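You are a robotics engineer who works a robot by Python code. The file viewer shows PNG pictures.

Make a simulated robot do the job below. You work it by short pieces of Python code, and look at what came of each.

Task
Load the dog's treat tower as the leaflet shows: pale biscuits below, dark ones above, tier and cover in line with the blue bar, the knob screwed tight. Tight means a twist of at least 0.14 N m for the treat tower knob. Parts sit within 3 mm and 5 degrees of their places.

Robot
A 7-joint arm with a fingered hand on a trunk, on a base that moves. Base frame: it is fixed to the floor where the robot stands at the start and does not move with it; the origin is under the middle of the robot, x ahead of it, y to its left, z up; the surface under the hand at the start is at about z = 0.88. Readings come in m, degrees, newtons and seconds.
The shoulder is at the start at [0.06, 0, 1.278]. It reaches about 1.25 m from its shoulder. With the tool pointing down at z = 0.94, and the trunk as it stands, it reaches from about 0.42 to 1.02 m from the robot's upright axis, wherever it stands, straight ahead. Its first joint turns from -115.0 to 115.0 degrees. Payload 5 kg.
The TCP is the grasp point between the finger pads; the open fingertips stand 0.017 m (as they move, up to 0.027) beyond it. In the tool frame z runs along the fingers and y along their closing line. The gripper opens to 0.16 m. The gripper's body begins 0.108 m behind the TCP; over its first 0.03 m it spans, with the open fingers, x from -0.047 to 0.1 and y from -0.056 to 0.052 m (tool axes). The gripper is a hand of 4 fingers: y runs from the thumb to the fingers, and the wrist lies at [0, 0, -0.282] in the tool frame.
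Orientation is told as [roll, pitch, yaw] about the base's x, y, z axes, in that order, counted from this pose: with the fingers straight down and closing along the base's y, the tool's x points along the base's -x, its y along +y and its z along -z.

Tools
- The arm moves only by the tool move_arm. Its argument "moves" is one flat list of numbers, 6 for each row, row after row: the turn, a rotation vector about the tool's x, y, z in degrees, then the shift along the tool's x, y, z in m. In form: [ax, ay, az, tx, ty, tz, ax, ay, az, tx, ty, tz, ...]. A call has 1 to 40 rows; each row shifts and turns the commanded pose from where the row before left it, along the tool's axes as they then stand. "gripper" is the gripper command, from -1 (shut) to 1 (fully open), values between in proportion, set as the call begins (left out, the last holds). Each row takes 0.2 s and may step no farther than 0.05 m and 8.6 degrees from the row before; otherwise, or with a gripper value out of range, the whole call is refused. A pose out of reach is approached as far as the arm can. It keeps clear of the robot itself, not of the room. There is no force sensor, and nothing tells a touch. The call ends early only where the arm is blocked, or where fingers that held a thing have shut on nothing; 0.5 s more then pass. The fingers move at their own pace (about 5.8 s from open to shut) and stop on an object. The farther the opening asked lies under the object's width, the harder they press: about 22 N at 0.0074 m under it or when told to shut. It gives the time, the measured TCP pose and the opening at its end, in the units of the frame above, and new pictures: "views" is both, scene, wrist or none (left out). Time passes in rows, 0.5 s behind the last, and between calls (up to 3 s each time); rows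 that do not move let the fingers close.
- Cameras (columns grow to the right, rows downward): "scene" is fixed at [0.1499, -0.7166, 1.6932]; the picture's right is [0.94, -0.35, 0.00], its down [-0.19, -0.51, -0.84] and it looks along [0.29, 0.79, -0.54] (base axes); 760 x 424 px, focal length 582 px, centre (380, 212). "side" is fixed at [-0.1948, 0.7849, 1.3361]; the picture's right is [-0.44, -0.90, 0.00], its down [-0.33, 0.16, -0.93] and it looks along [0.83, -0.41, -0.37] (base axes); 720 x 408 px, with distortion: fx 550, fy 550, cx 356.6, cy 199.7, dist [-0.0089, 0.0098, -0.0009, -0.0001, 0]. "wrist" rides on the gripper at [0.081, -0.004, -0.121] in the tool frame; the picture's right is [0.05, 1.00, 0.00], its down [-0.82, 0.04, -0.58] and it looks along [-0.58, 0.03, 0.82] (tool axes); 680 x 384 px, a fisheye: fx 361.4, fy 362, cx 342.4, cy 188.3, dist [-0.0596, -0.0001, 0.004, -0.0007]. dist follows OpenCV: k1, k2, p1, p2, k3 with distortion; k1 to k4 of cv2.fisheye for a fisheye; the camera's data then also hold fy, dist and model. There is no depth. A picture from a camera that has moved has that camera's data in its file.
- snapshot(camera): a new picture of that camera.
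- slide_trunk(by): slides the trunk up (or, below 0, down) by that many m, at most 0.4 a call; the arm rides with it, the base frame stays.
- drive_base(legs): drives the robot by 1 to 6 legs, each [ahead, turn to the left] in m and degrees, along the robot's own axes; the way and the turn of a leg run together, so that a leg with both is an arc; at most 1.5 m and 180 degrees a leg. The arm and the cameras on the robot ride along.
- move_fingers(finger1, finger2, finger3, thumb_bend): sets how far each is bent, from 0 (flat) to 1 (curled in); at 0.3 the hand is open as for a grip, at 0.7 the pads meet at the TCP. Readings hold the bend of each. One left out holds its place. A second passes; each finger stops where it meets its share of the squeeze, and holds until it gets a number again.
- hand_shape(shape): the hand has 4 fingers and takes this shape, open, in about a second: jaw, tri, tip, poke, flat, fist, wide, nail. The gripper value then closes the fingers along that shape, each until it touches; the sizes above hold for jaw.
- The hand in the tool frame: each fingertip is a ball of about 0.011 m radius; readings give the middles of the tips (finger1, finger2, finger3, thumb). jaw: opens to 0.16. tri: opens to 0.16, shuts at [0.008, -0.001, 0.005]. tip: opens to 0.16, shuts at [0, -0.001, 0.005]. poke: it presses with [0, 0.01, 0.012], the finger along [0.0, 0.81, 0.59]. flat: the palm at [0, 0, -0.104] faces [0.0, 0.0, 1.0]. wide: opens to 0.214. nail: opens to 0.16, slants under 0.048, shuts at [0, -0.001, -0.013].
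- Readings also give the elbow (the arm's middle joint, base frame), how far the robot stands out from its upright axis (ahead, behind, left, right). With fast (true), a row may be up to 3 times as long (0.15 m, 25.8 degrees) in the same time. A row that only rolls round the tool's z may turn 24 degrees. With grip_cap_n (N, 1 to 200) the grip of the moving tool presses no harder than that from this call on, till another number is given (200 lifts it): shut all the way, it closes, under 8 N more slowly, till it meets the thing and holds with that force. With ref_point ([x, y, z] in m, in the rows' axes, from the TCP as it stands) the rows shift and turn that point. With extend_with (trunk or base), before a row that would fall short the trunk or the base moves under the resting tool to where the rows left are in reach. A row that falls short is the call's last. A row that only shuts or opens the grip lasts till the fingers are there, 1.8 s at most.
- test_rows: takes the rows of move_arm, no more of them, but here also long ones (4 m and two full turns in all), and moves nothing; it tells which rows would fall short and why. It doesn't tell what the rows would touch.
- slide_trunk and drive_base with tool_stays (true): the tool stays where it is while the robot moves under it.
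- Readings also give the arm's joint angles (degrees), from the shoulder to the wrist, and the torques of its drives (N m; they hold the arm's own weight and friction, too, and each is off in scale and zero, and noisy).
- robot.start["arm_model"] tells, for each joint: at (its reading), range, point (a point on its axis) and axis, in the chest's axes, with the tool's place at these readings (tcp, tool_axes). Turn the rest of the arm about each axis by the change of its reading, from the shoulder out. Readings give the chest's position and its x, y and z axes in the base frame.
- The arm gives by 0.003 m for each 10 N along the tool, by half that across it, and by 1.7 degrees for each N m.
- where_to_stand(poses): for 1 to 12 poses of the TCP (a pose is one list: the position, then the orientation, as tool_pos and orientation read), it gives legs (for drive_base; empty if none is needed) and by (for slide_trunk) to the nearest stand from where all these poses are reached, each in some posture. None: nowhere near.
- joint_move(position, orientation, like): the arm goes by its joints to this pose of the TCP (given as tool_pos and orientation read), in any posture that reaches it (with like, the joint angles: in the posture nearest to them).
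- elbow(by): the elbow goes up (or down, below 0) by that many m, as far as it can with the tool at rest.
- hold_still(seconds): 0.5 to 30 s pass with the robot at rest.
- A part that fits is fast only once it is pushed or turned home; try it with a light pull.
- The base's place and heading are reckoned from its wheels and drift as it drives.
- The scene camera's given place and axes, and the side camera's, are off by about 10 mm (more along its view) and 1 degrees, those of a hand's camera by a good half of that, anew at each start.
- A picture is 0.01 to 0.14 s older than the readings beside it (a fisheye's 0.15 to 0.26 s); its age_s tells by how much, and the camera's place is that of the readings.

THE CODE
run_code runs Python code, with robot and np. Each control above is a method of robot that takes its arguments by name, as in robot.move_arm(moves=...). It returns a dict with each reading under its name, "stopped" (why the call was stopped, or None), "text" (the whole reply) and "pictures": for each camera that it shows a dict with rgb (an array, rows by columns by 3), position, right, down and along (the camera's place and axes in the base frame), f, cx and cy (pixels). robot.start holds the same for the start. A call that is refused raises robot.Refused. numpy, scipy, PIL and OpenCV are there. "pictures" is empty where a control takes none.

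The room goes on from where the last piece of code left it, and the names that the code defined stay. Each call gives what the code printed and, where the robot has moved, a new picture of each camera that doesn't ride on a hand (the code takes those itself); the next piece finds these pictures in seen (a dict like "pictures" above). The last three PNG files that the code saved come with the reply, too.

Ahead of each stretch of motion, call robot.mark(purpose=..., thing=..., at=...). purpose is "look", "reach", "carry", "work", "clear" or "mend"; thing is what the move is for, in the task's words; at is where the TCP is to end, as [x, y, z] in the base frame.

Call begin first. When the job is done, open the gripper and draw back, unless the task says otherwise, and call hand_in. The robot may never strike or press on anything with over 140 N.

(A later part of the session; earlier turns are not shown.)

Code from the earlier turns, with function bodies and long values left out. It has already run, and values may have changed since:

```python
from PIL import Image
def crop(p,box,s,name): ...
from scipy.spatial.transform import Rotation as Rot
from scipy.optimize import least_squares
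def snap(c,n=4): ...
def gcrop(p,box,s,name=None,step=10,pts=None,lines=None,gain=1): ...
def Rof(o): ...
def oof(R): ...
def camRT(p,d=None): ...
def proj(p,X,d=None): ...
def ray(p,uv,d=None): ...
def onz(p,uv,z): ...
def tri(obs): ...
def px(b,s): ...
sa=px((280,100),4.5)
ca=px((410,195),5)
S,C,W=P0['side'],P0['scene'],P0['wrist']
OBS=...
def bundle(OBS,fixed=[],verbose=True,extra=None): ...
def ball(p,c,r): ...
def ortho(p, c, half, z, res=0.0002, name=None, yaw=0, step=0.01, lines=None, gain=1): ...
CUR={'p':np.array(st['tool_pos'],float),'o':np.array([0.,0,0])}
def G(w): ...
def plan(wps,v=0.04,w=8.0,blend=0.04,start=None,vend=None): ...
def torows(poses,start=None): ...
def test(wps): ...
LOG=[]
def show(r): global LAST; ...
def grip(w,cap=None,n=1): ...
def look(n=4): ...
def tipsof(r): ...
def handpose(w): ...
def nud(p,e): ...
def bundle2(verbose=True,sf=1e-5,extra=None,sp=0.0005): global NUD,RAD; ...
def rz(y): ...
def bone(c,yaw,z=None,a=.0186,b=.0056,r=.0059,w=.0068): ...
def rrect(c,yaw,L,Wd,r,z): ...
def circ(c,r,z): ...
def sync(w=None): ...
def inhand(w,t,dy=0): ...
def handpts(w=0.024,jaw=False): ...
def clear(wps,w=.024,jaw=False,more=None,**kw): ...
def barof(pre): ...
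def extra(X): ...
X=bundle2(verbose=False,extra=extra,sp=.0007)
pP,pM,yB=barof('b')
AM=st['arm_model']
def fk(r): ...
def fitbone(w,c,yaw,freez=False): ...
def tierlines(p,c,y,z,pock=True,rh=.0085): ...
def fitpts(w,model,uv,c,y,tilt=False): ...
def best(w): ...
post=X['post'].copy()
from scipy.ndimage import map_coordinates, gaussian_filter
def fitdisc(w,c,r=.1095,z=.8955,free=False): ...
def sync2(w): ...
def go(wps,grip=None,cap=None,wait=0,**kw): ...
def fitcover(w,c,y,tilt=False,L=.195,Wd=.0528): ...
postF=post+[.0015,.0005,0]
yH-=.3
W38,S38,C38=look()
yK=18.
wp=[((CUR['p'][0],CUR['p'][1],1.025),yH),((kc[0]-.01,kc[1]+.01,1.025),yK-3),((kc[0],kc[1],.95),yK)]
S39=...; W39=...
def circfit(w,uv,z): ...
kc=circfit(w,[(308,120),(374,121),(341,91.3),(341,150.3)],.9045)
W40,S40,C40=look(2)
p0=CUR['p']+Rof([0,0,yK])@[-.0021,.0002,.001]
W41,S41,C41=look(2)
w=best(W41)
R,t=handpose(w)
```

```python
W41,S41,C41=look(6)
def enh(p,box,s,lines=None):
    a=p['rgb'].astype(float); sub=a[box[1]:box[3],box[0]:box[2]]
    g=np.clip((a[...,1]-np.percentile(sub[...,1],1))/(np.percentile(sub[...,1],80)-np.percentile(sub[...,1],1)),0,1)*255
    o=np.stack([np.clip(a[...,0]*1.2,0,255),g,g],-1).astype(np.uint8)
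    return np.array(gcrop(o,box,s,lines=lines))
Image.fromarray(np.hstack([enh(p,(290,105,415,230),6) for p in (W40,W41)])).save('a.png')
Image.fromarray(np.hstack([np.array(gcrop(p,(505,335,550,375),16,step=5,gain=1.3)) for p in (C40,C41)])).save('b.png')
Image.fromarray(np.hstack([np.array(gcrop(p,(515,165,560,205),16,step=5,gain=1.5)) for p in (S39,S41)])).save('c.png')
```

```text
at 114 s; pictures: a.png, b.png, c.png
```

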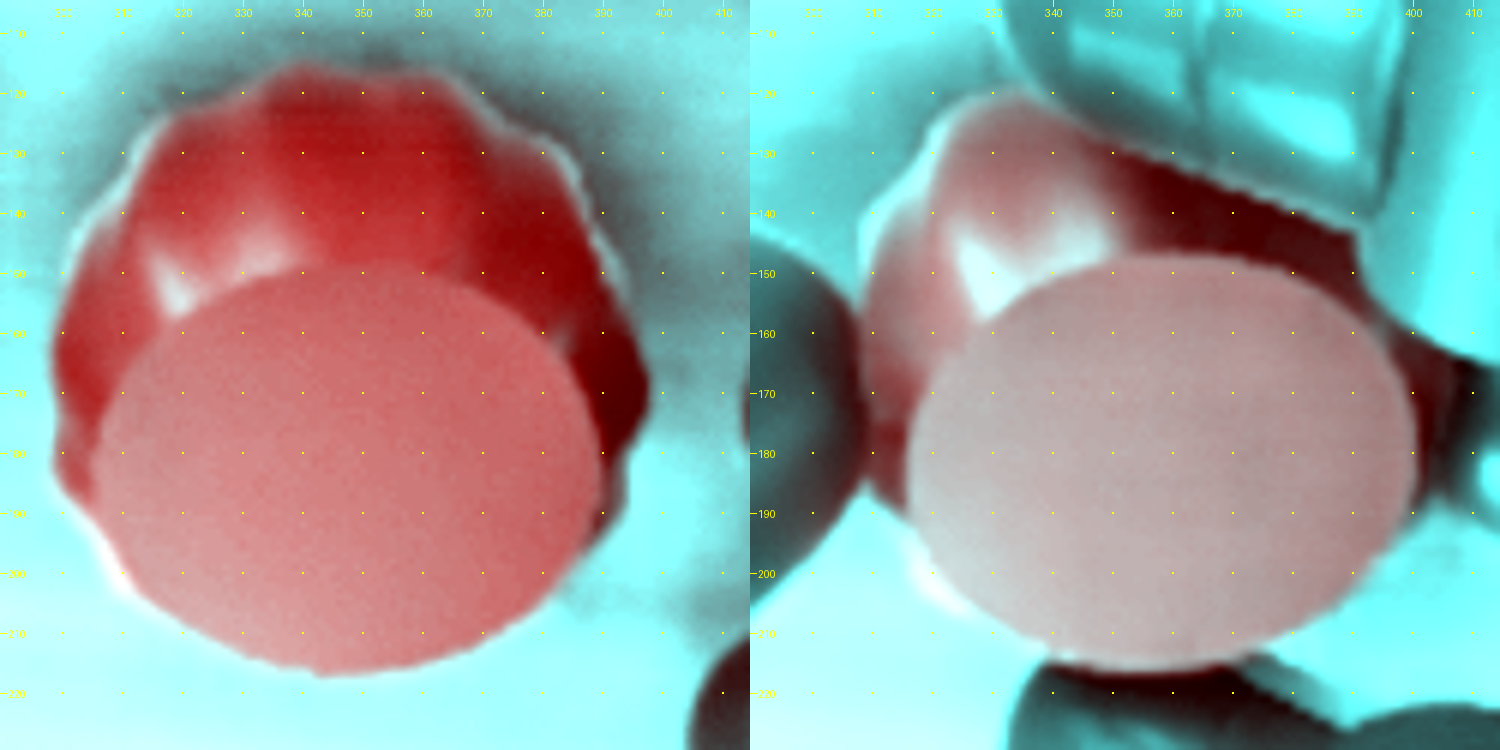

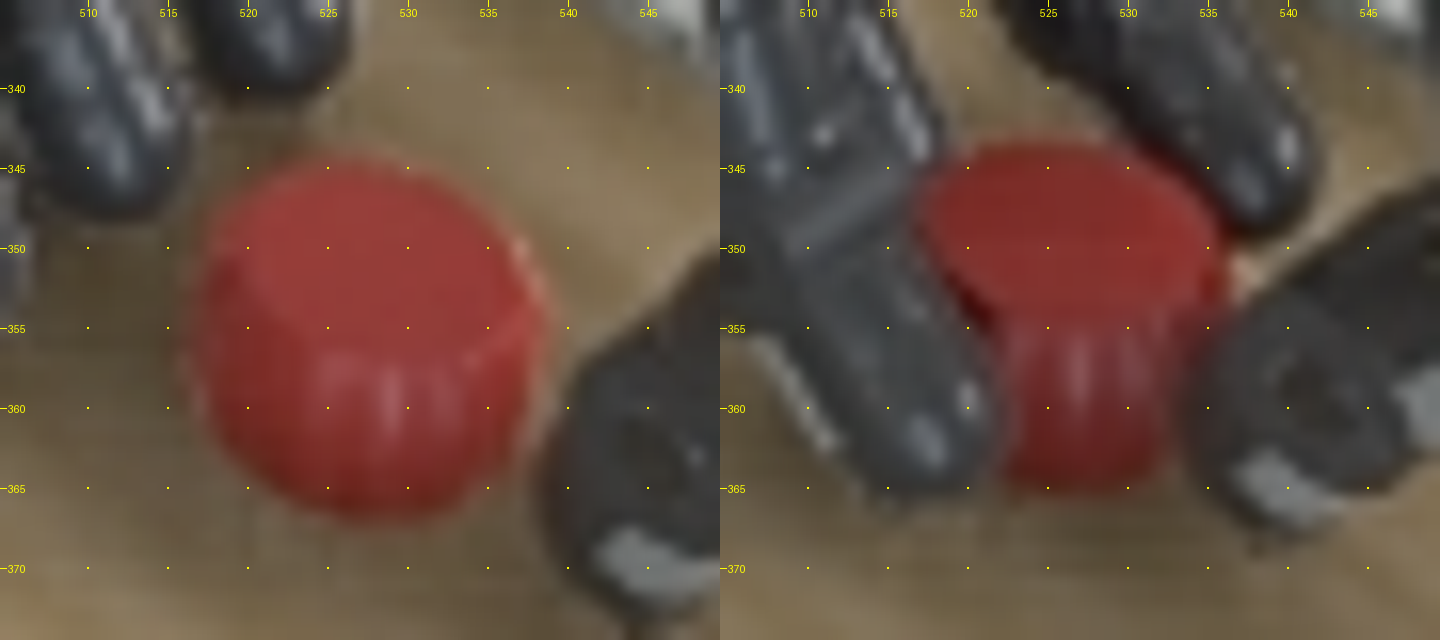

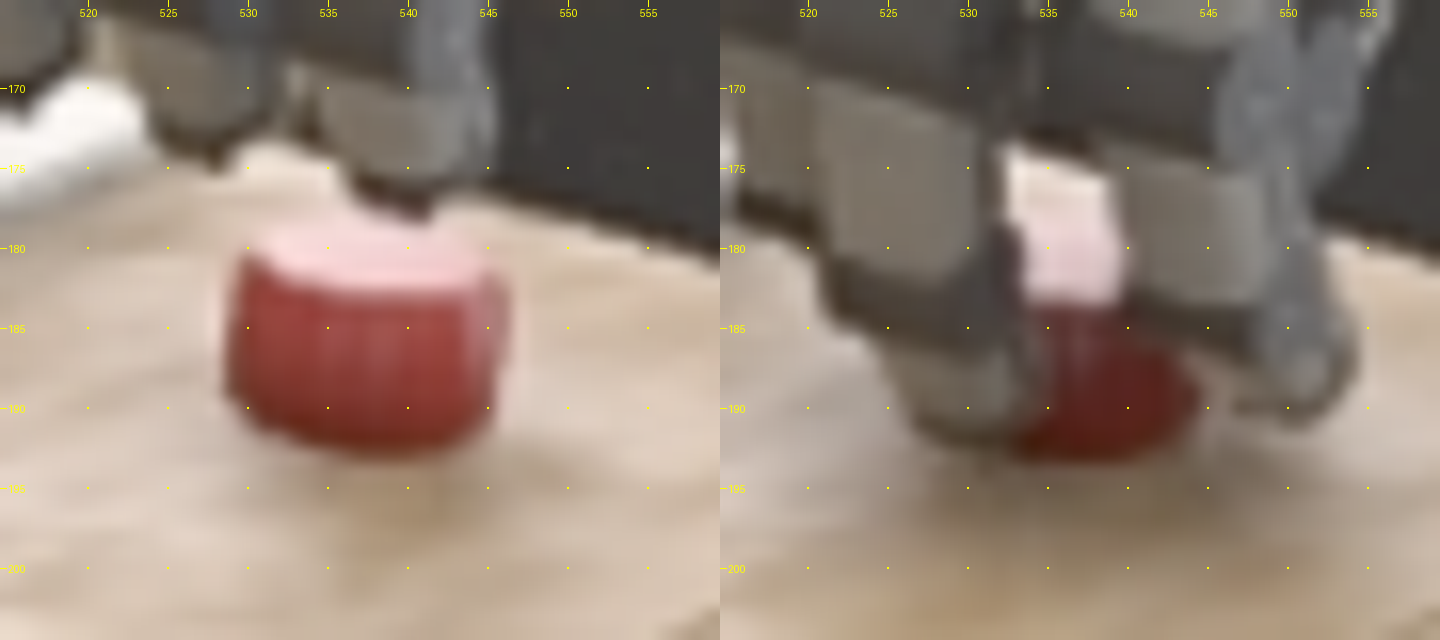

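```python
def knobtop(w,c,r=.016,show=None):
    a=gaussian_filter(w['rgb'].astype(float),(.6,.6,0)); th=np.linspace(0,2*np.pi,72,endpoint=False); E=np.c_[np.cos(th),np.sin(th),0*th]
    x=np.r_[c,0,0]; RR=lambda x:Rot.from_euler('xy',x[3:5],degrees=True).as_matrix()
    for rng in (.0016,.0009,.0007):
        U=[]
        for e in E:
            uv=proj(w,x[:3]+(np.linspace(r-rng,r+rng,41)[:,None]*e)@RR(x).T)
            s=np.stack([map_coordinates(a[...,k],uv.T[::-1],order=3,prefilter=False) for k in range(3)],1); g=np.linalg.norm(np.gradient(s,axis=0),axis=1); k=g.argmax()
            if 1<k<39: U.append(uv[k])
        t,v=ray(w,U)
        def f(x):
            R=RR(x); t2=R.T@(t-x[:3]); v2=v@R; Y=t2-v2*(t2[2]/v2[:,2])[:,None]; return (np.linalg.norm(Y,axis=1)-r)*1000
        s=least_squares(f,x,loss='cauchy',f_scale=.1,x_scale='jac'); x=s.x
    R,t=handpose(w); n=R.T@RR(x)[:,2]
    print('knob top',x.round(4),'n',len(U),'res',np.median(np.abs(s.fun)).round(3),'in tool',(R.T@(x[:3]-t)).round(4),'lean to tool x,y',np.degrees(n[:2]).round(1)); return x
w0=best(W40); x0=knobtop(w0,circfit(w0,[(305.5,183),(389.5,183),(347.5,147.7),(347.5,217.3)],.9045))
w=best(W41); x1=knobtop(w,circfit(w,[(315.3,183),(400.7,180),(358.5,146.7),(356.5,216.5)],.906))
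```

```text
circle [ 0.6884 -0.1019  0.0162] 6e-05
knob top [ 0.6874 -0.1023  0.9063 -0.4649  0.5729] n 70 res 0.061 in tool [-0.0013  0.0005 -0.003 ] lean to tool x,y [-0.9  0.1]
circle [ 0.6873 -0.0985  0.016 ] 8e-05
knob top [ 0.6865 -0.0988  0.9073 -3.5226 -0.5504] n 70 res 0.046 in tool [ 0.0003  0.0044 -0.0043] lean to tool x,y [-0.7  3.4]
at 114 s; pictures: none, as the robot has not moved
```

```python
def setknob(w,x,bias=(0,0)):
    global tk,rpK
    R,t=handpose(w); n=R.T@Rot.from_euler('xy',x[3:5],degrees=True).as_matrix()[:,2]-np.r_[np.radians(bias),0]; n/=np.linalg.norm(n)
    tk=R.T@(x[:3]-t)
    rpK=least_squares(lambda a:(Rof([a[0],a[1],0])@n)[:2],[0,0]).x; print('tk',tk.round(4),'roll,pitch',rpK.round(2))
def kpose(top,yaw):
    o=np.r_[rpK,yaw]; return np.array(top)-Rof(o)@tk,o
setknob(w,x1,(-.7,0))
KH=.0265
pk=np.array([.6277,.3415])
robot.mark(purpose='carry',thing='treat tower knob',at=[pk[0],pk[1],.98])
sync2(w)
wp=[((CUR['p'][0],CUR['p'][1],.96),yK),((.675,-.05,1.035),[rpK[0]/3,0,30]),kpose([pk[0],pk[1],1.04],106),kpose([pk[0],pk[1],.9655+KH+.008],108)]
if clear(wp,w=.04,jaw=True)>.02:
    go(wp,blend=.04,v=.035,wait=1)
    W42,S42,C42=look(); w=best(W42); print(handpose(w)[1])
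    x1=knobtop(w,inhand(w,tk)[0]); xc=fitcover(w,np.r_[pk,.9535],yB); fitdisc(w,post)
    gcrop(W42,(100,0,600,384),2.8,'a.png',step=20,lines=tierlines(w,xc[:3],xc[3],xc[2],False,.0095),gain=1.3)
    Image.fromarray(np.hstack([np.array(gcrop(p,b,12,gain=1.4,lines=[proj(p,circ(post,.019,x1[2]-KH)),proj(p,circ(post,.016,x1[2]))])) for p,b in [(S42,(350,160,410,220)),(C42,(373,175,433,235))]])).save('b.png')
```

```text
tk [ 0.0003  0.0044 -0.0043] roll,pitch [ 3.37 -0.02]
sync d [-1.8 -0.9  2.2] [-0.16 -0.16 -0.17]
16 rows {'cup': (0.037, [0.688, -0.103, 0.909, 17.848])}
stopped None | time 118.5 | tool_pos [0.6312, 0.3453, 0.994] | orientation [3.3, -0.1, 107.8] | width 0.0158 | bend [0.75, 0.59, 0.74, 0.63] | fingertips [[0.0299, -0.0031, 0.0026], [0.0001, 0.032, 0.0063], [-0.0297, -0.001, 0.0024], [0.0004, -0.0261, 0.0045]] | joint angles [-0.9, 51.2, 42.4, 100.1, -42.3, 49.6, -134.7] | joint torques [0.33, -40.39, 12.65, -9.07, 0.32, -0.13, 0.18] | cmd [0.6316 0.3431 0.9955] [  3.4  -0.  108. ]
[0.63204776 0.34472227 0.99354748]
knob top [ 0.6275  0.3428  0.9971 -0.6736 -0.5063] n 62 res 0.067 in tool [ 0.0004  0.0051 -0.0033] lean to tool x,y [-0.8  3.6]
cover 42 [  0.6265   0.3406   0.9513 106.9803] 0.59
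disc 54 [0.6281 0.3395 0.1076] 0.00014
at 118 s; pictures: scene, side, a.png, b.png
```

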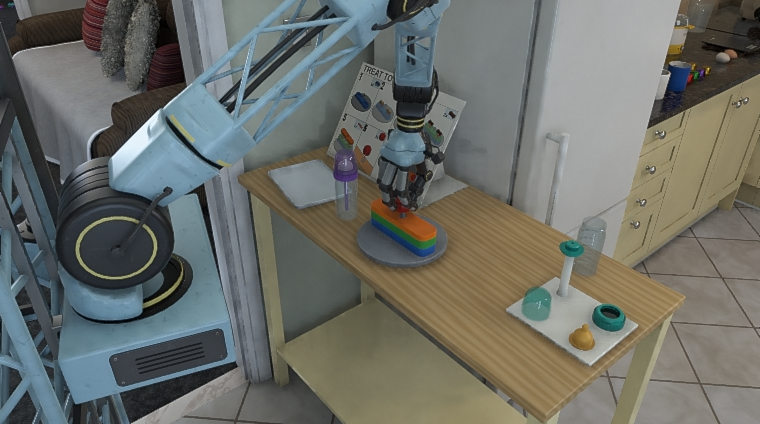

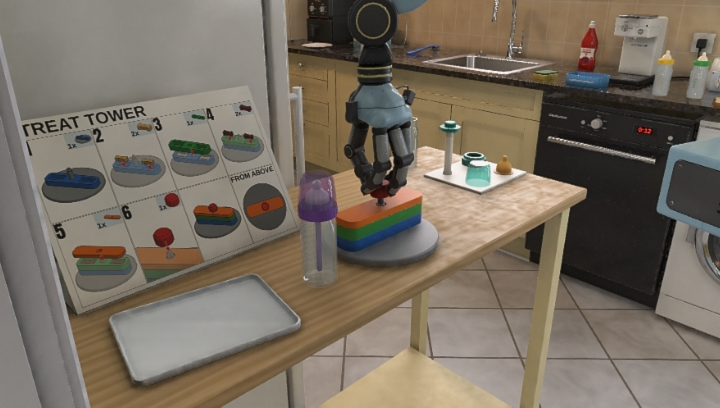

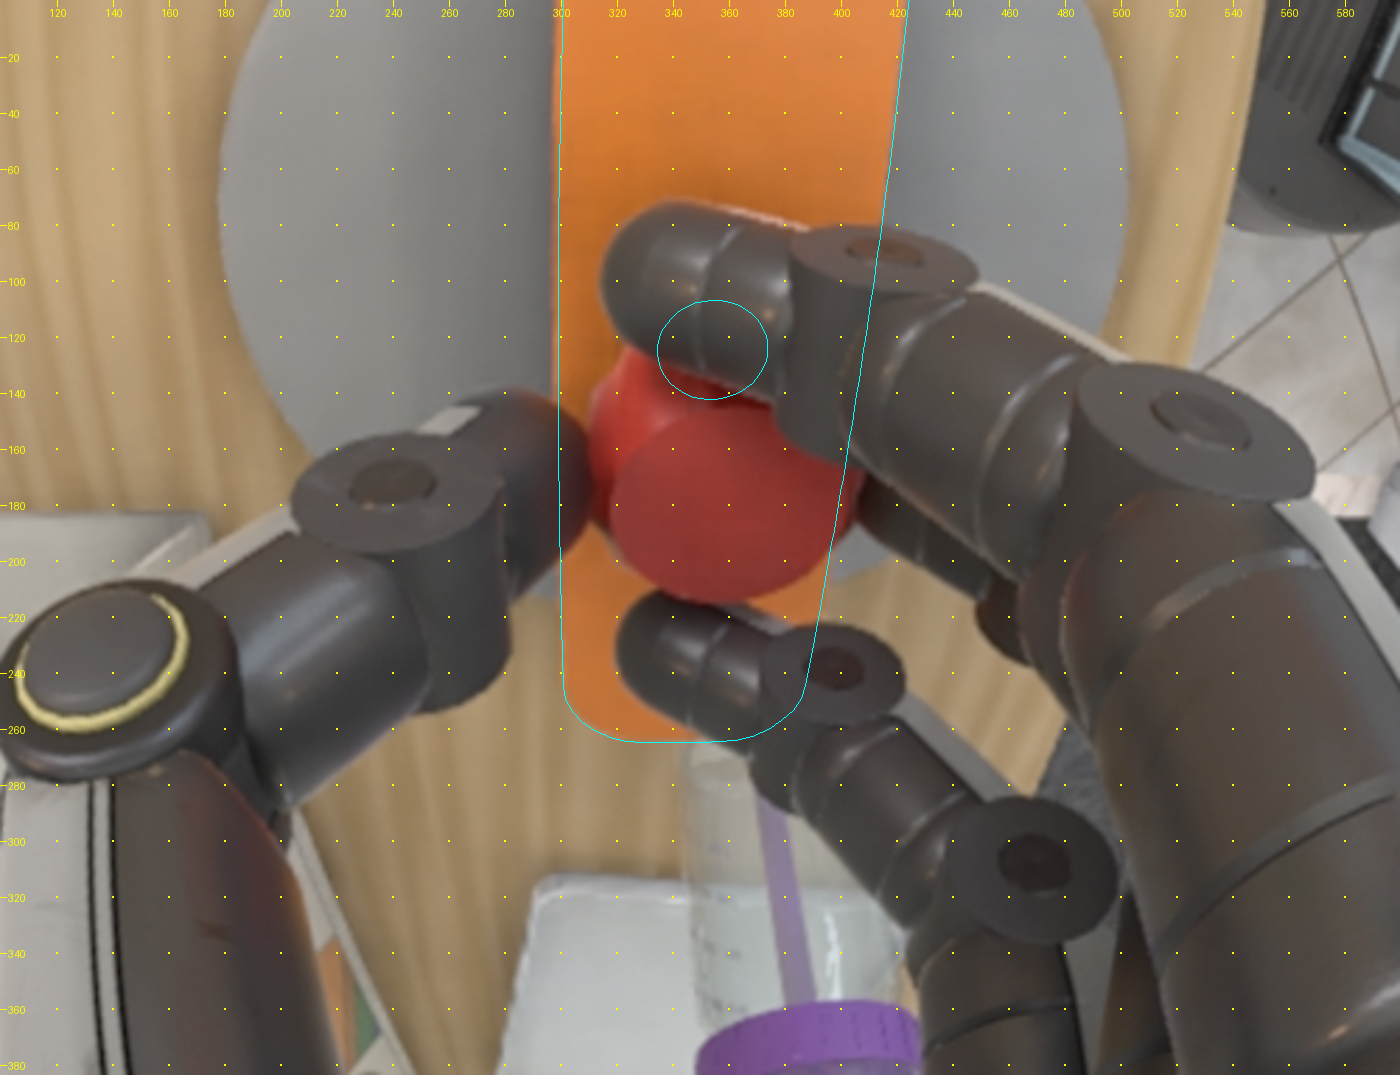

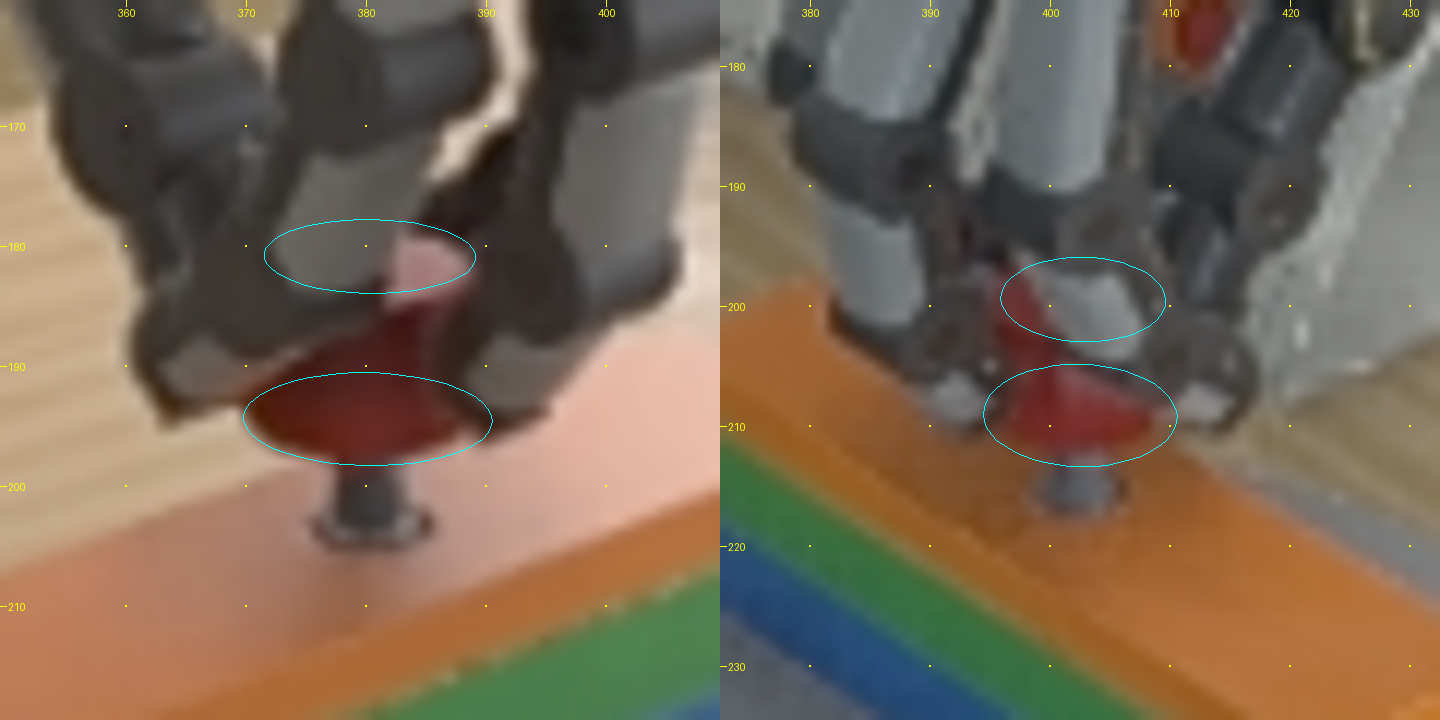

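```python
W43,S43,C43=look(8); w=best(W43)
x1=knobtop(w,x1[:3],r=.0162); knobtop(best(W40),x0[:3],r=.0162); knobtop(best(W39),kc,r=.0162)
def edge(w,a,b):
    A=gaussian_filter(w['rgb'].astype(float),(.5,.5,0)); uv=np.linspace(a,b,81); s=np.stack([map_coordinates(A[...,k],uv.T[::-1],order=1) for k in range(3)],1)
    d=s[-10:].mean(0)-s[:10].mean(0); t=(s-s[:10].mean(0))@d/(d@d); return uv[np.argmax(t>.5)]
Le=[edge(w,(290,v),(305,v)) for v in (5,25,45,65,85,110,130,205,220,235)]
Re=[edge(w,(u+8,v),(u-8,v)) for u,v in ((423,5),(421,25),(419,45),(416,65),(394,214))]
Fe=[edge(w,(u,272),(u,258)) for u in (322,328,334,340)]
for z in (.9515,.9535,.9555):
    f=lambda U:((onz(w,U,z)-post)@rz(yB)*1000)
    print(z,'L',f(Le)[:,1].round(1),'R',f(Re)[:,1].round(1),'F',f(Fe)[:,0].round(1))
print('knob along,across',((x1[:3]-post)@rz(yB)*1000).round(1))
ww=best(W38); print('ref end',((onz(ww,[edge(ww,(u,326),(u,310)) for u in (330,340,350)],.954)-[.6281,.3424,0])@rz(yB)*1000)[:,0].round(1))
Image.fromarray(np.hstack([np.array(gcrop(p,b,18,step=5,gain=1.7,lines=[proj(p,circ(post,.0185,x1[2]-.025)),proj(p,circ(post,.0162,x1[2])),proj(p,circ(post,.0095,.9535))])) for p,b in [(S43,(360,170,400,210)),(C43,(383,185,423,225))]])).save('b.png')
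```

```text
knob top [ 0.627   0.3436  0.9958 -0.587  -0.599 ] n 60 res 0.054 in tool [-0.0005  0.0053 -0.002 ] lean to tool x,y [-0.8  3.7]
knob top [ 0.6884 -0.1019  0.9049 -0.4491  0.5501] n 70 res 0.062 in tool [-0.0022  0.0005 -0.0016] lean to tool x,y [-0.8  0.1]
knob top [ 0.6892 -0.1026  0.903  -2.2111 -0.7932] n 64 res 0.087 in tool [ 0.0015 -0.0023  0.0459] lean to tool x,y [0.2 2.5]
0.9515 L [-26.  -26.1 -26.  -26.1 -26.  -26.3 -26.4 -27.6 -26.2 -26.5] R [27.5 27.5 27.6 27.5 27.2] F [95.7 96.3 96.3 96.9]
0.9535 L [-25.9 -26.  -25.9 -26.  -25.9 -26.2 -26.3 -27.4 -26.1 -26.4] R [26.9 26.9 27.  26.9 26.6] F [93.6 94.1 94.1 94.7]
0.9555 L [-25.8 -25.9 -25.8 -25.9 -25.8 -26.1 -26.2 -27.3 -26.  -26.3] R [26.4 26.3 26.4 26.4 26. ] F [91.4 91.9 92.  92.5]
knob along,across [ 2.6 -0.5 30.4]
ref end [-97.1 -97.1 -97. ]
at 118 s; pictures: b.png
```

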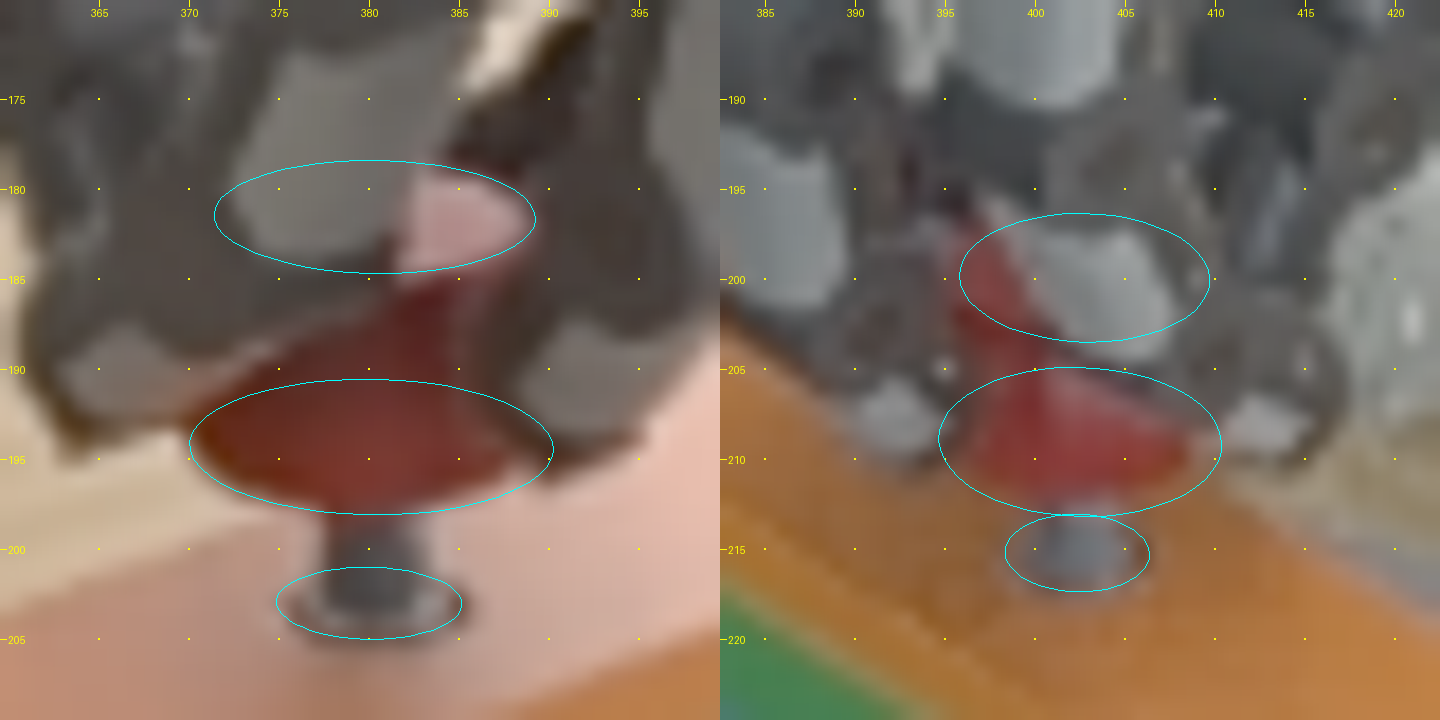

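```python
p0=CUR['p']+rz(yB)@[-.0032,.0006,-.003]
go([(p0,CUR['o']+[.3,0,0])],v=.01,wait=1)
W44,S44,C44=look(8); w=best(W44)
x1=knobtop(w,x1[:3]+rz(yB)@[-.0032,.0006,-.003],r=.0162); fitdisc(w,post)
Le=[edge(w,(286,v),(304,v)) for v in (5,25,45,65,85,110,130,220,235)]
Re=[edge(w,(u+9,v),(u-9,v)) for u,v in ((423,5),(421,25),(419,45),(416,65))]
Fe=[edge(w,(u,278),(u,262)) for u in (328,334,340,345)]
for z in (.9535,):
    f=lambda U:((onz(w,U,z)-post)@rz(yB)*1000)
    print(z,'L',f(Le)[:,1].round(1),'R',f(Re)[:,1].round(1),'F',f(Fe)[:,0].round(1))
print('knob along,across',((x1[:3]-post)@rz(yB)*1000).round(1))
def kview(S_,C_,z,name='b.png'):
    Image.fromarray(np.hstack([np.array(gcrop(p,b,18,step=5,gain=1.7,lines=[proj(p,circ(post,.0185,z-.025)),proj(p,circ(post,.0162,z))])) for p,b in [(S_,(360,175,400,215)),(C_,(383,188,423,228))]])).save(name)
kview(S44,C44,x1[2])
```

```text
stopped None | time 119.4 | tool_pos [0.6327, 0.3419, 0.9916] | orientation [3.7, 0.0, 108.1] | width 0.0158 | bend [0.75, 0.59, 0.74, 0.63] | fingertips [[0.0299, -0.0031, 0.0026], [0.0001, 0.032, 0.0063], [-0.0297, -0.001, 0.0024], [0.0004, -0.0261, 0.0045]] | joint angles [-0.6, 51.6, 42.4, 99.9, -42.3, 49.9, -135.4] | joint torques [-1.03, -40.22, 12.17, -9.38, 0.22, -0.08, 0.19] | cmd [0.632  0.3399 0.9925] [  3.7  -0.  108. ]
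knob top [ 0.6282  0.3401  0.9932 -0.587  -0.5224] n 62 res 0.07 in tool [-0.0004  0.0053 -0.0021] lean to tool x,y [-0.7  4. ]
disc 60 [0.629  0.3406 0.1086] 0.00017
0.9535 L [-26.8 -26.7 -26.8 -26.9 -26.9 -27.2 -27.2 -27.3 -27.6] R [26.7 26.7 26.6 26.7] F [96.7 96.5 96.4 96.5]
knob along,across [-1.1 -0.6 27.7]
at 119 s; pictures: scene, side, b.png
```

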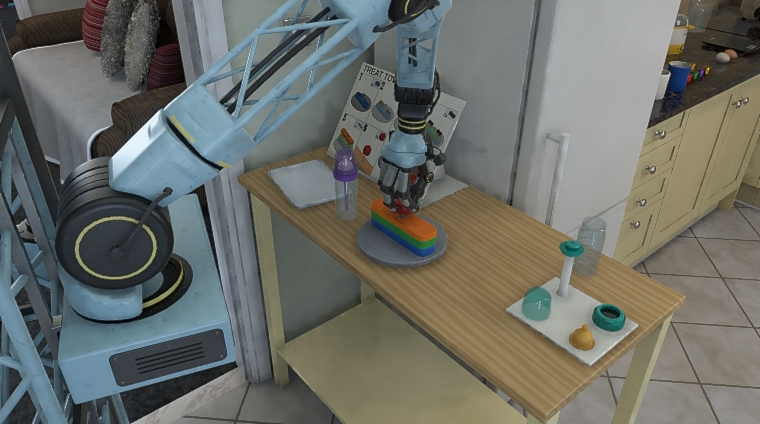

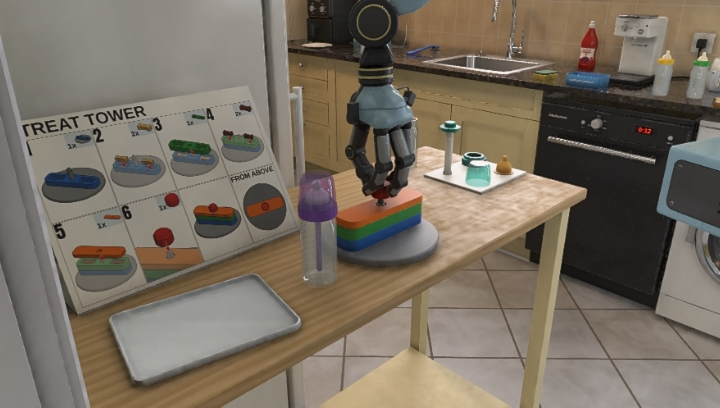

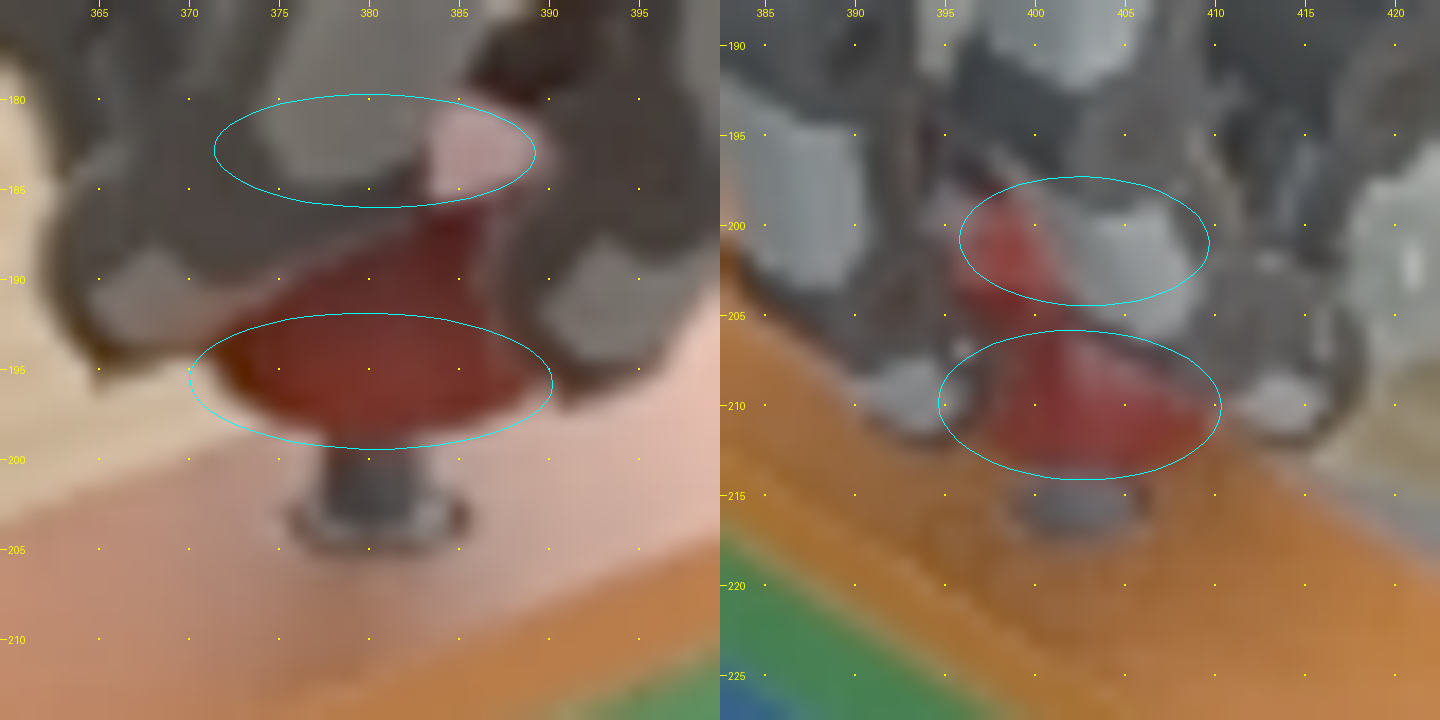

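```python
def chain(r):
    R=np.eye(3); t=np.zeros(3); out=[]
    for a,p,ax,q in zip(AM['at'],AM['point'],AM['axis'],r['joint angles']):
        ax=np.array(ax)/np.linalg.norm(ax); Ri=Rot.from_rotvec(ax*np.radians(q-a)).as_matrix(); ti=np.array(p)-Ri@p; t=R@ti+t; R=R@Ri; out.append((R@p+t,R@ax,R.copy()))
    return out,R@AM['tcp']+t
def greg(r):
    ch,_=chain(r); Y=np.zeros((7,7*4+7)); g=np.array([0,0,9.81])
    for i,(p,a,_) in enumerate(ch):
        for k in range(i,7):
            pk_,_,Rk=ch[k]; v=np.cross(g,a); Y[i,4*k]=v@(pk_-p); Y[i,4*k+1:4*k+4]=v@Rk
        Y[i,28+i]=1
    return Y
SG=np.array([.4,.5,.35,.35,.08,.11,.05])
data=[r for c,r in LOG]
Y=np.concatenate([greg(r)/SG[:,None] for r in data]); T=np.concatenate([np.array(r['joint torques'])/SG for r in data])
s=least_squares(lambda x:np.r_[(Y@x[:35])*np.tile(1+x[35:],len(data))-T,x[:35]*.05,x[35:]/.05],np.zeros(42),loss='soft_l1'); GM=s.x
print(np.median(np.abs(s.fun[:len(T)].reshape(-1,7)),0)*1.48*SG, GM[28:].round(2))
def wrench(r=None):
    r=r or LAST; d=np.array(r['joint torques'])/(1+GM[35:])-greg(r)@GM[:35]; ch,tcp=chain(r)
    J=np.array([np.r_[np.cross(a,tcp-p),a[2]] for p,a,_ in ch]); f=np.linalg.lstsq(J/SG[:,None],d/SG,rcond=None)[0]
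    print('hand pushes F',f[:3].round(1),'clockwise twist',round(-f[3],3),'j7',d[6].round(3)); return f
wrench()
robot.mark(purpose='carry',thing='treat tower knob',at=[.632,.340,.98])
p0=CUR['p']+rz(yB)@[.0003,.0006,0]
for z in (.9855,.9825,.980,.978):
    go([((p0[0],p0[1],z),CUR['o'])],v=.006,wait=0); f=wrench()
    if f[2]<-2.5: break
W45,S45,C45=look(6); w=best(W45)
x1=knobtop(w,inhand(w,[-.0004,.0053,-.0021])[0],r=.0162)
kview(S45,C45,x1[2])
gcrop(W45,(240,60,460,270),4,'a.png',gain=1.3)
```

```text
[0.47689385 0.59834235 0.35989386 0.33182046 0.07295983 0.10903229
 0.0518677 ] [-0.8  -3.07  1.98  0.98  0.11  7.31  0.13  0.   -0.    0.    0.01 -0.
 -0.    0.  ]
hand pushes F [ 0.2 -0.3 -0.1] clockwise twist 0.023 j7 0.049
stopped None | time 120.3 | tool_pos [0.632, 0.3424, 0.986] | orientation [3.7, 0.1, 108.2] | width 0.015 | bend [0.75, 0.59, 0.74, 0.63] | fingertips [[0.0303, -0.0036, 0.0029], [0.0001, 0.032, 0.0063], [-0.0309, -0.0018, 0.0037], [0.0004, -0.0261, 0.0045]] | joint angles [-0.9, 51.9, 42.0, 100.1, -42.7, 49.3, -135.0] | joint torques [0.33, -40.12, 9.87, -7.89, 0.1, 0.85, 0.09] | cmd [0.6313 0.34   0.9855] [  3.7  -0.  108. ]
hand pushes F [-1.  -3.7 -0.6] clockwise twist -0.059 j7 -0.051
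stopped None | time 120.9 | tool_pos [0.6318, 0.3425, 0.9841] | orientation [3.4, 0.0, 108.1] | width 0.015 | bend [0.75, 0.59, 0.74, 0.63] | fingertips [[0.0303, -0.0036, 0.0029], [0.0001, 0.032, 0.0063], [-0.03, -0.0021, 0.0032], [0.0004, -0.0255, 0.0033]] | joint angles [-1.0, 52.0, 41.9, 100.1, -42.8, 49.1, -134.9] | joint torques [0.26, -35.7, 9.06, -6.66, 0.18, 0.7, 0.06] | cmd [0.6313 0.34   0.9825] [  3.7  -0.  108. ]
hand pushes F [-1.3 -3.  -6.8] clockwise twist -0.075 j7 -0.081
knob top [ 0.6268  0.3412  0.986  -0.1791 -1.1481] n 62 res 0.066 in tool [-0.001   0.0054 -0.0021] lean to tool x,y [-0.5  4.5]
at 121 s; pictures: scene, side, b.png, a.png
```

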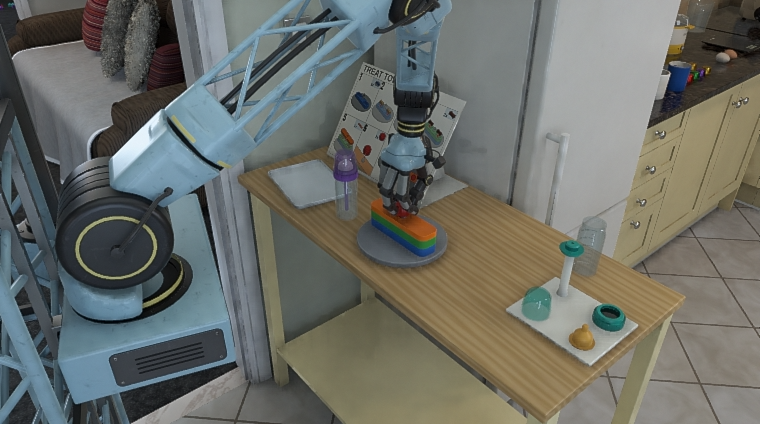

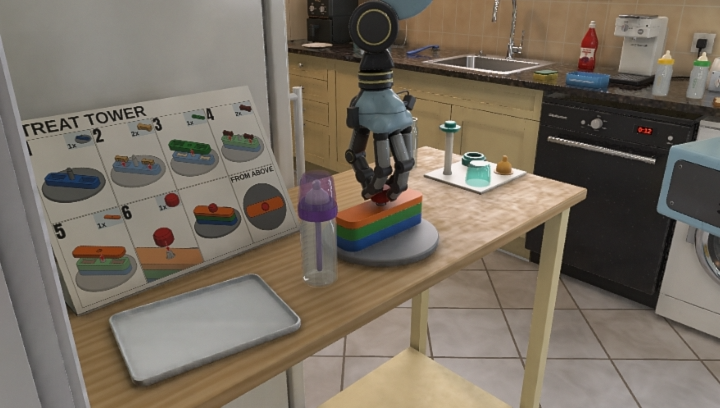

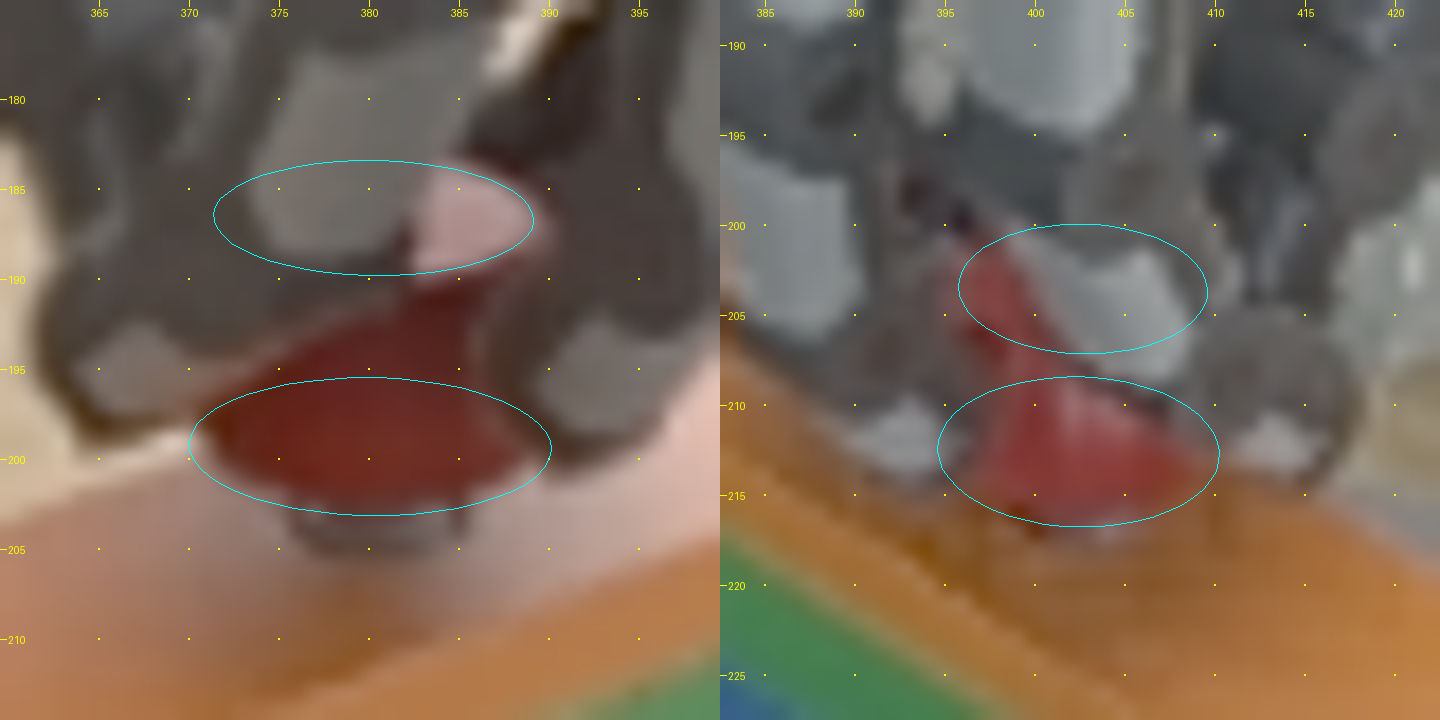

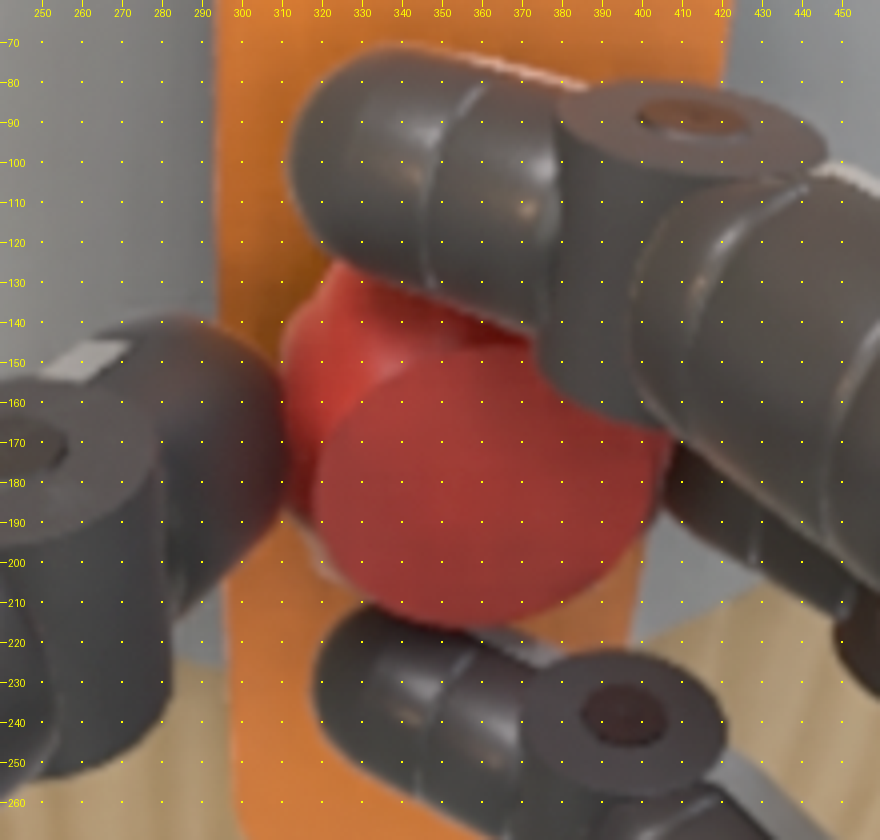

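```python
tk=np.array([-.0006,.005,-.0021]); rpK=CUR['o'][:2].copy()
KT=CUR['p']+Rof(CUR['o'])@tk; print(KT)
HIST=[(CUR['o'][2],x1[2])]
def turn(deg,dxyz=(0,0,0),step=8.):
    global KT
    n=int(np.ceil(abs(deg)/step)); y0=CUR['o'][2]
    poses=np.array([np.concatenate(kpose(KT+np.array(dxyz)*[min(1,3*i/n),min(1,3*i/n),i/n],y0-deg*i/n)) for i in range(1,n+1)])
    r=robot.move_arm(moves=torows(poses))
    KT=KT+dxyz; CUR['p']=poses[-1][:3].copy(); CUR['o']=poses[-1][3:].copy(); show(r)
    print([l for l in r['text'].split('\n') if 'allow' in l])
    if r['stopped']: raise RuntimeError(r['stopped'])
    return wrench()
def kcheck(pic=True):
    global Wk,Sk,Ck,xk
    Wk,Sk,Ck=look(4); w=best(Wk)
    xk=knobtop(w,inhand(w,[-.0006,.0053,-.0021])[0],r=.0162); HIST.append((CUR['o'][2],xk[2]))
    if pic:
        L=lambda p:[proj(p,rrect(post,yB,.195,.0528,.018,z)) for z in (.9535,.8955)]
        Image.fromarray(np.hstack([np.array(gcrop(p,b,7,gain=1.3,lines=L(p))) for p,b in [(Sk,(325,165,435,260)),(Ck,(355,175,450,270))]])).save('b.png')
        gcrop(Wk,(140,0,560,330),2.5,'a.png',gain=1.3,step=20,lines=L(w)[:1])
f=turn(48,(.0003,.0008,0)); kcheck()
```

```text
[0.62652028 0.33902485 0.98491555]
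stopped None | time 122.6 | tool_pos [0.6326, 0.3375, 0.9842] | orientation [3.6, -0.1, 60.1] | width 0.015 | bend [0.75, 0.59, 0.74, 0.63] | fingertips [[0.0303, -0.0036, 0.0029], [0.0001, 0.032, 0.0063], [-0.03, -0.0021, 0.0032], [0.0004, -0.0255, 0.0033]] | joint angles [-5.6, 47.6, 32.4, 101.8, -31.2, 41.8, -96.2] | joint torques [0.28, -36.44, 7.35, -8.37, 0.22, 0.59, 0.1] | cmd [0.6307 0.3369 0.9825] [ 3.7 -0.  60. ]
["joints allow a turn about the tool's z of: [340.0, -100.0]"]
hand pushes F [-0.7 -2.3 -4.4] clockwise twist -0.012 j7 -0.041
knob top [ 0.628   0.3412  0.9855 -0.3394 -1.264 ] n 60 res 0.091 in tool [-0.0011  0.0063 -0.0018] lean to tool x,y [0.3 4.9]
at 123 s; pictures: scene, side, b.png, a.png
```

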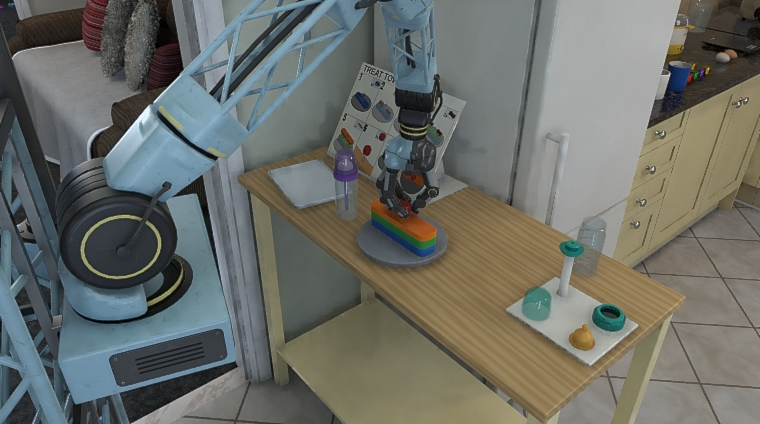

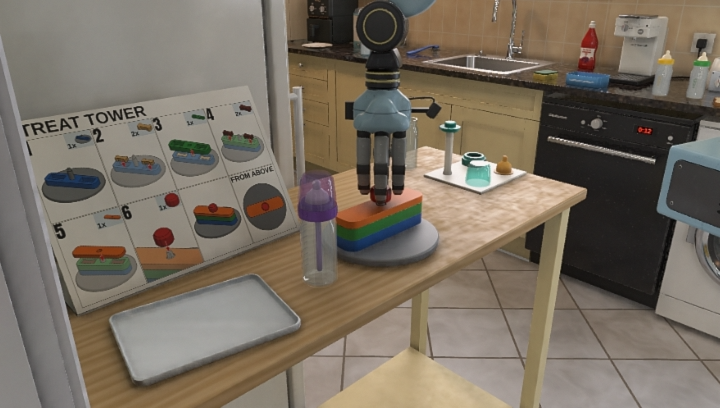

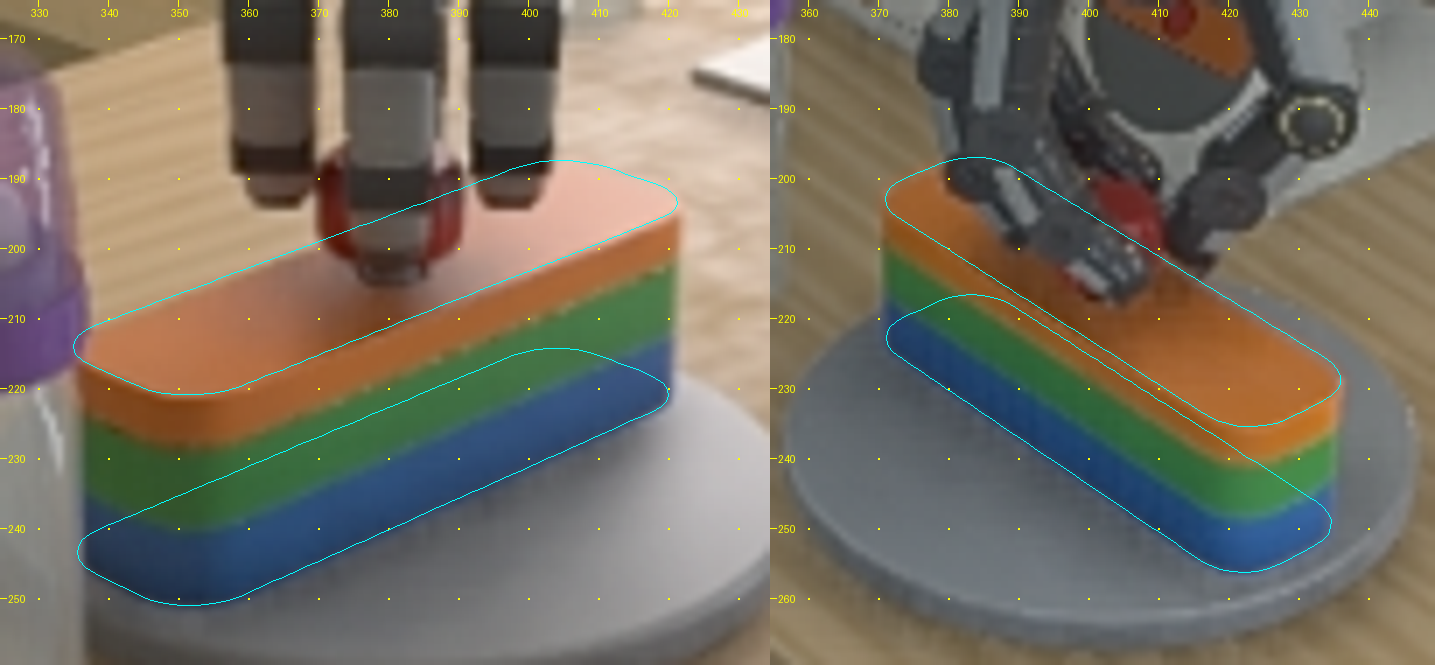

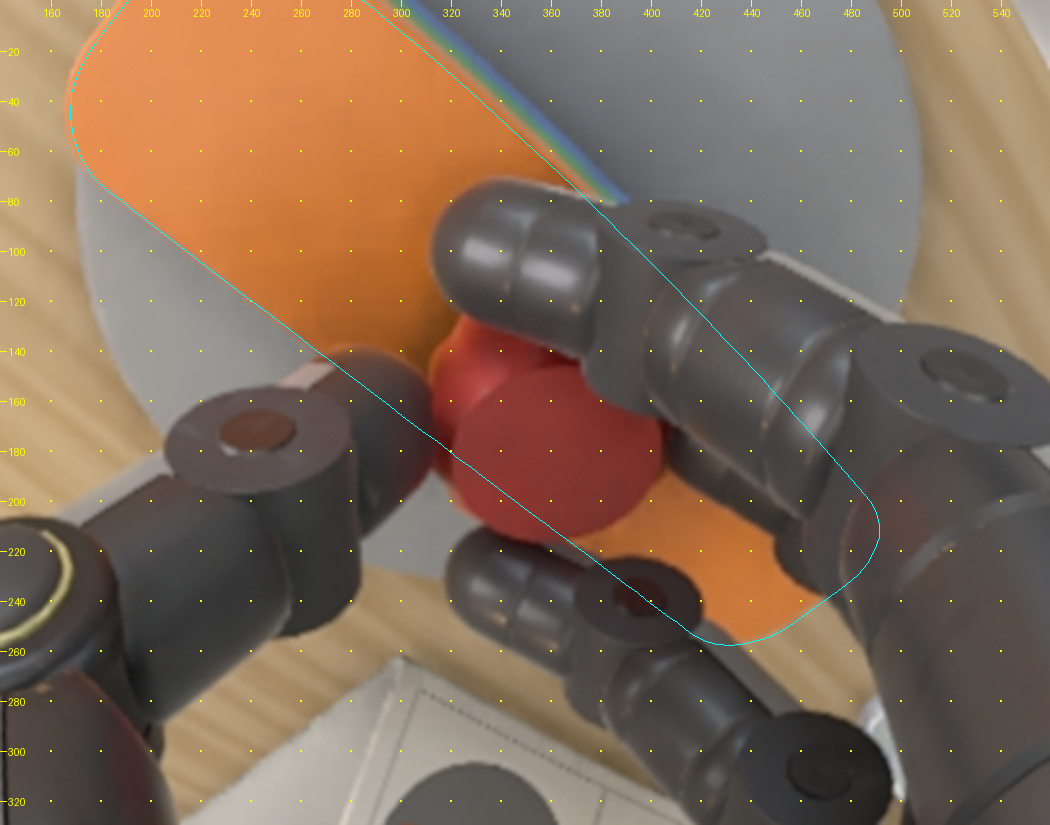

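```python
robot.mark(purpose='work',thing='treat tower knob',at=[.627,.341,.976])
f=turn(96,(.0002,.0007,-.0013)); kcheck()
```

```text
stopped None | time 125.4 | tool_pos [0.6237, 0.3367, 0.983] | orientation [3.8, 0.1, -35.7] | width 0.0138 | bend [0.75, 0.59, 0.74, 0.64] | fingertips [[0.0303, -0.0036, 0.0029], [0.0001, 0.032, 0.0063], [-0.03, -0.0021, 0.0032], [0.0004, -0.0255, 0.0033]] | joint angles [-24.7, 40.6, 7.1, 106.9, -6.2, 29.5, -19.0] | joint torques [0.01, -34.39, 2.17, -9.68, 0.28, -0.59, 0.15] | cmd [0.6237 0.3369 0.9812] [  3.7  -0.  -36. ]
["joints allow a turn about the tool's z of: [250.0, -200.0]"]
hand pushes F [ 2.5  0.5 -7.7] clockwise twist 0.05 j7 0.009
knob top [ 0.6289  0.342   0.9859 -1.138   0.8242] n 60 res 0.063 in tool [-0.0007  0.0062 -0.0024] lean to tool x,y [0.1 5.2]
at 125 s; pictures: scene, side, b.png, a.png
```

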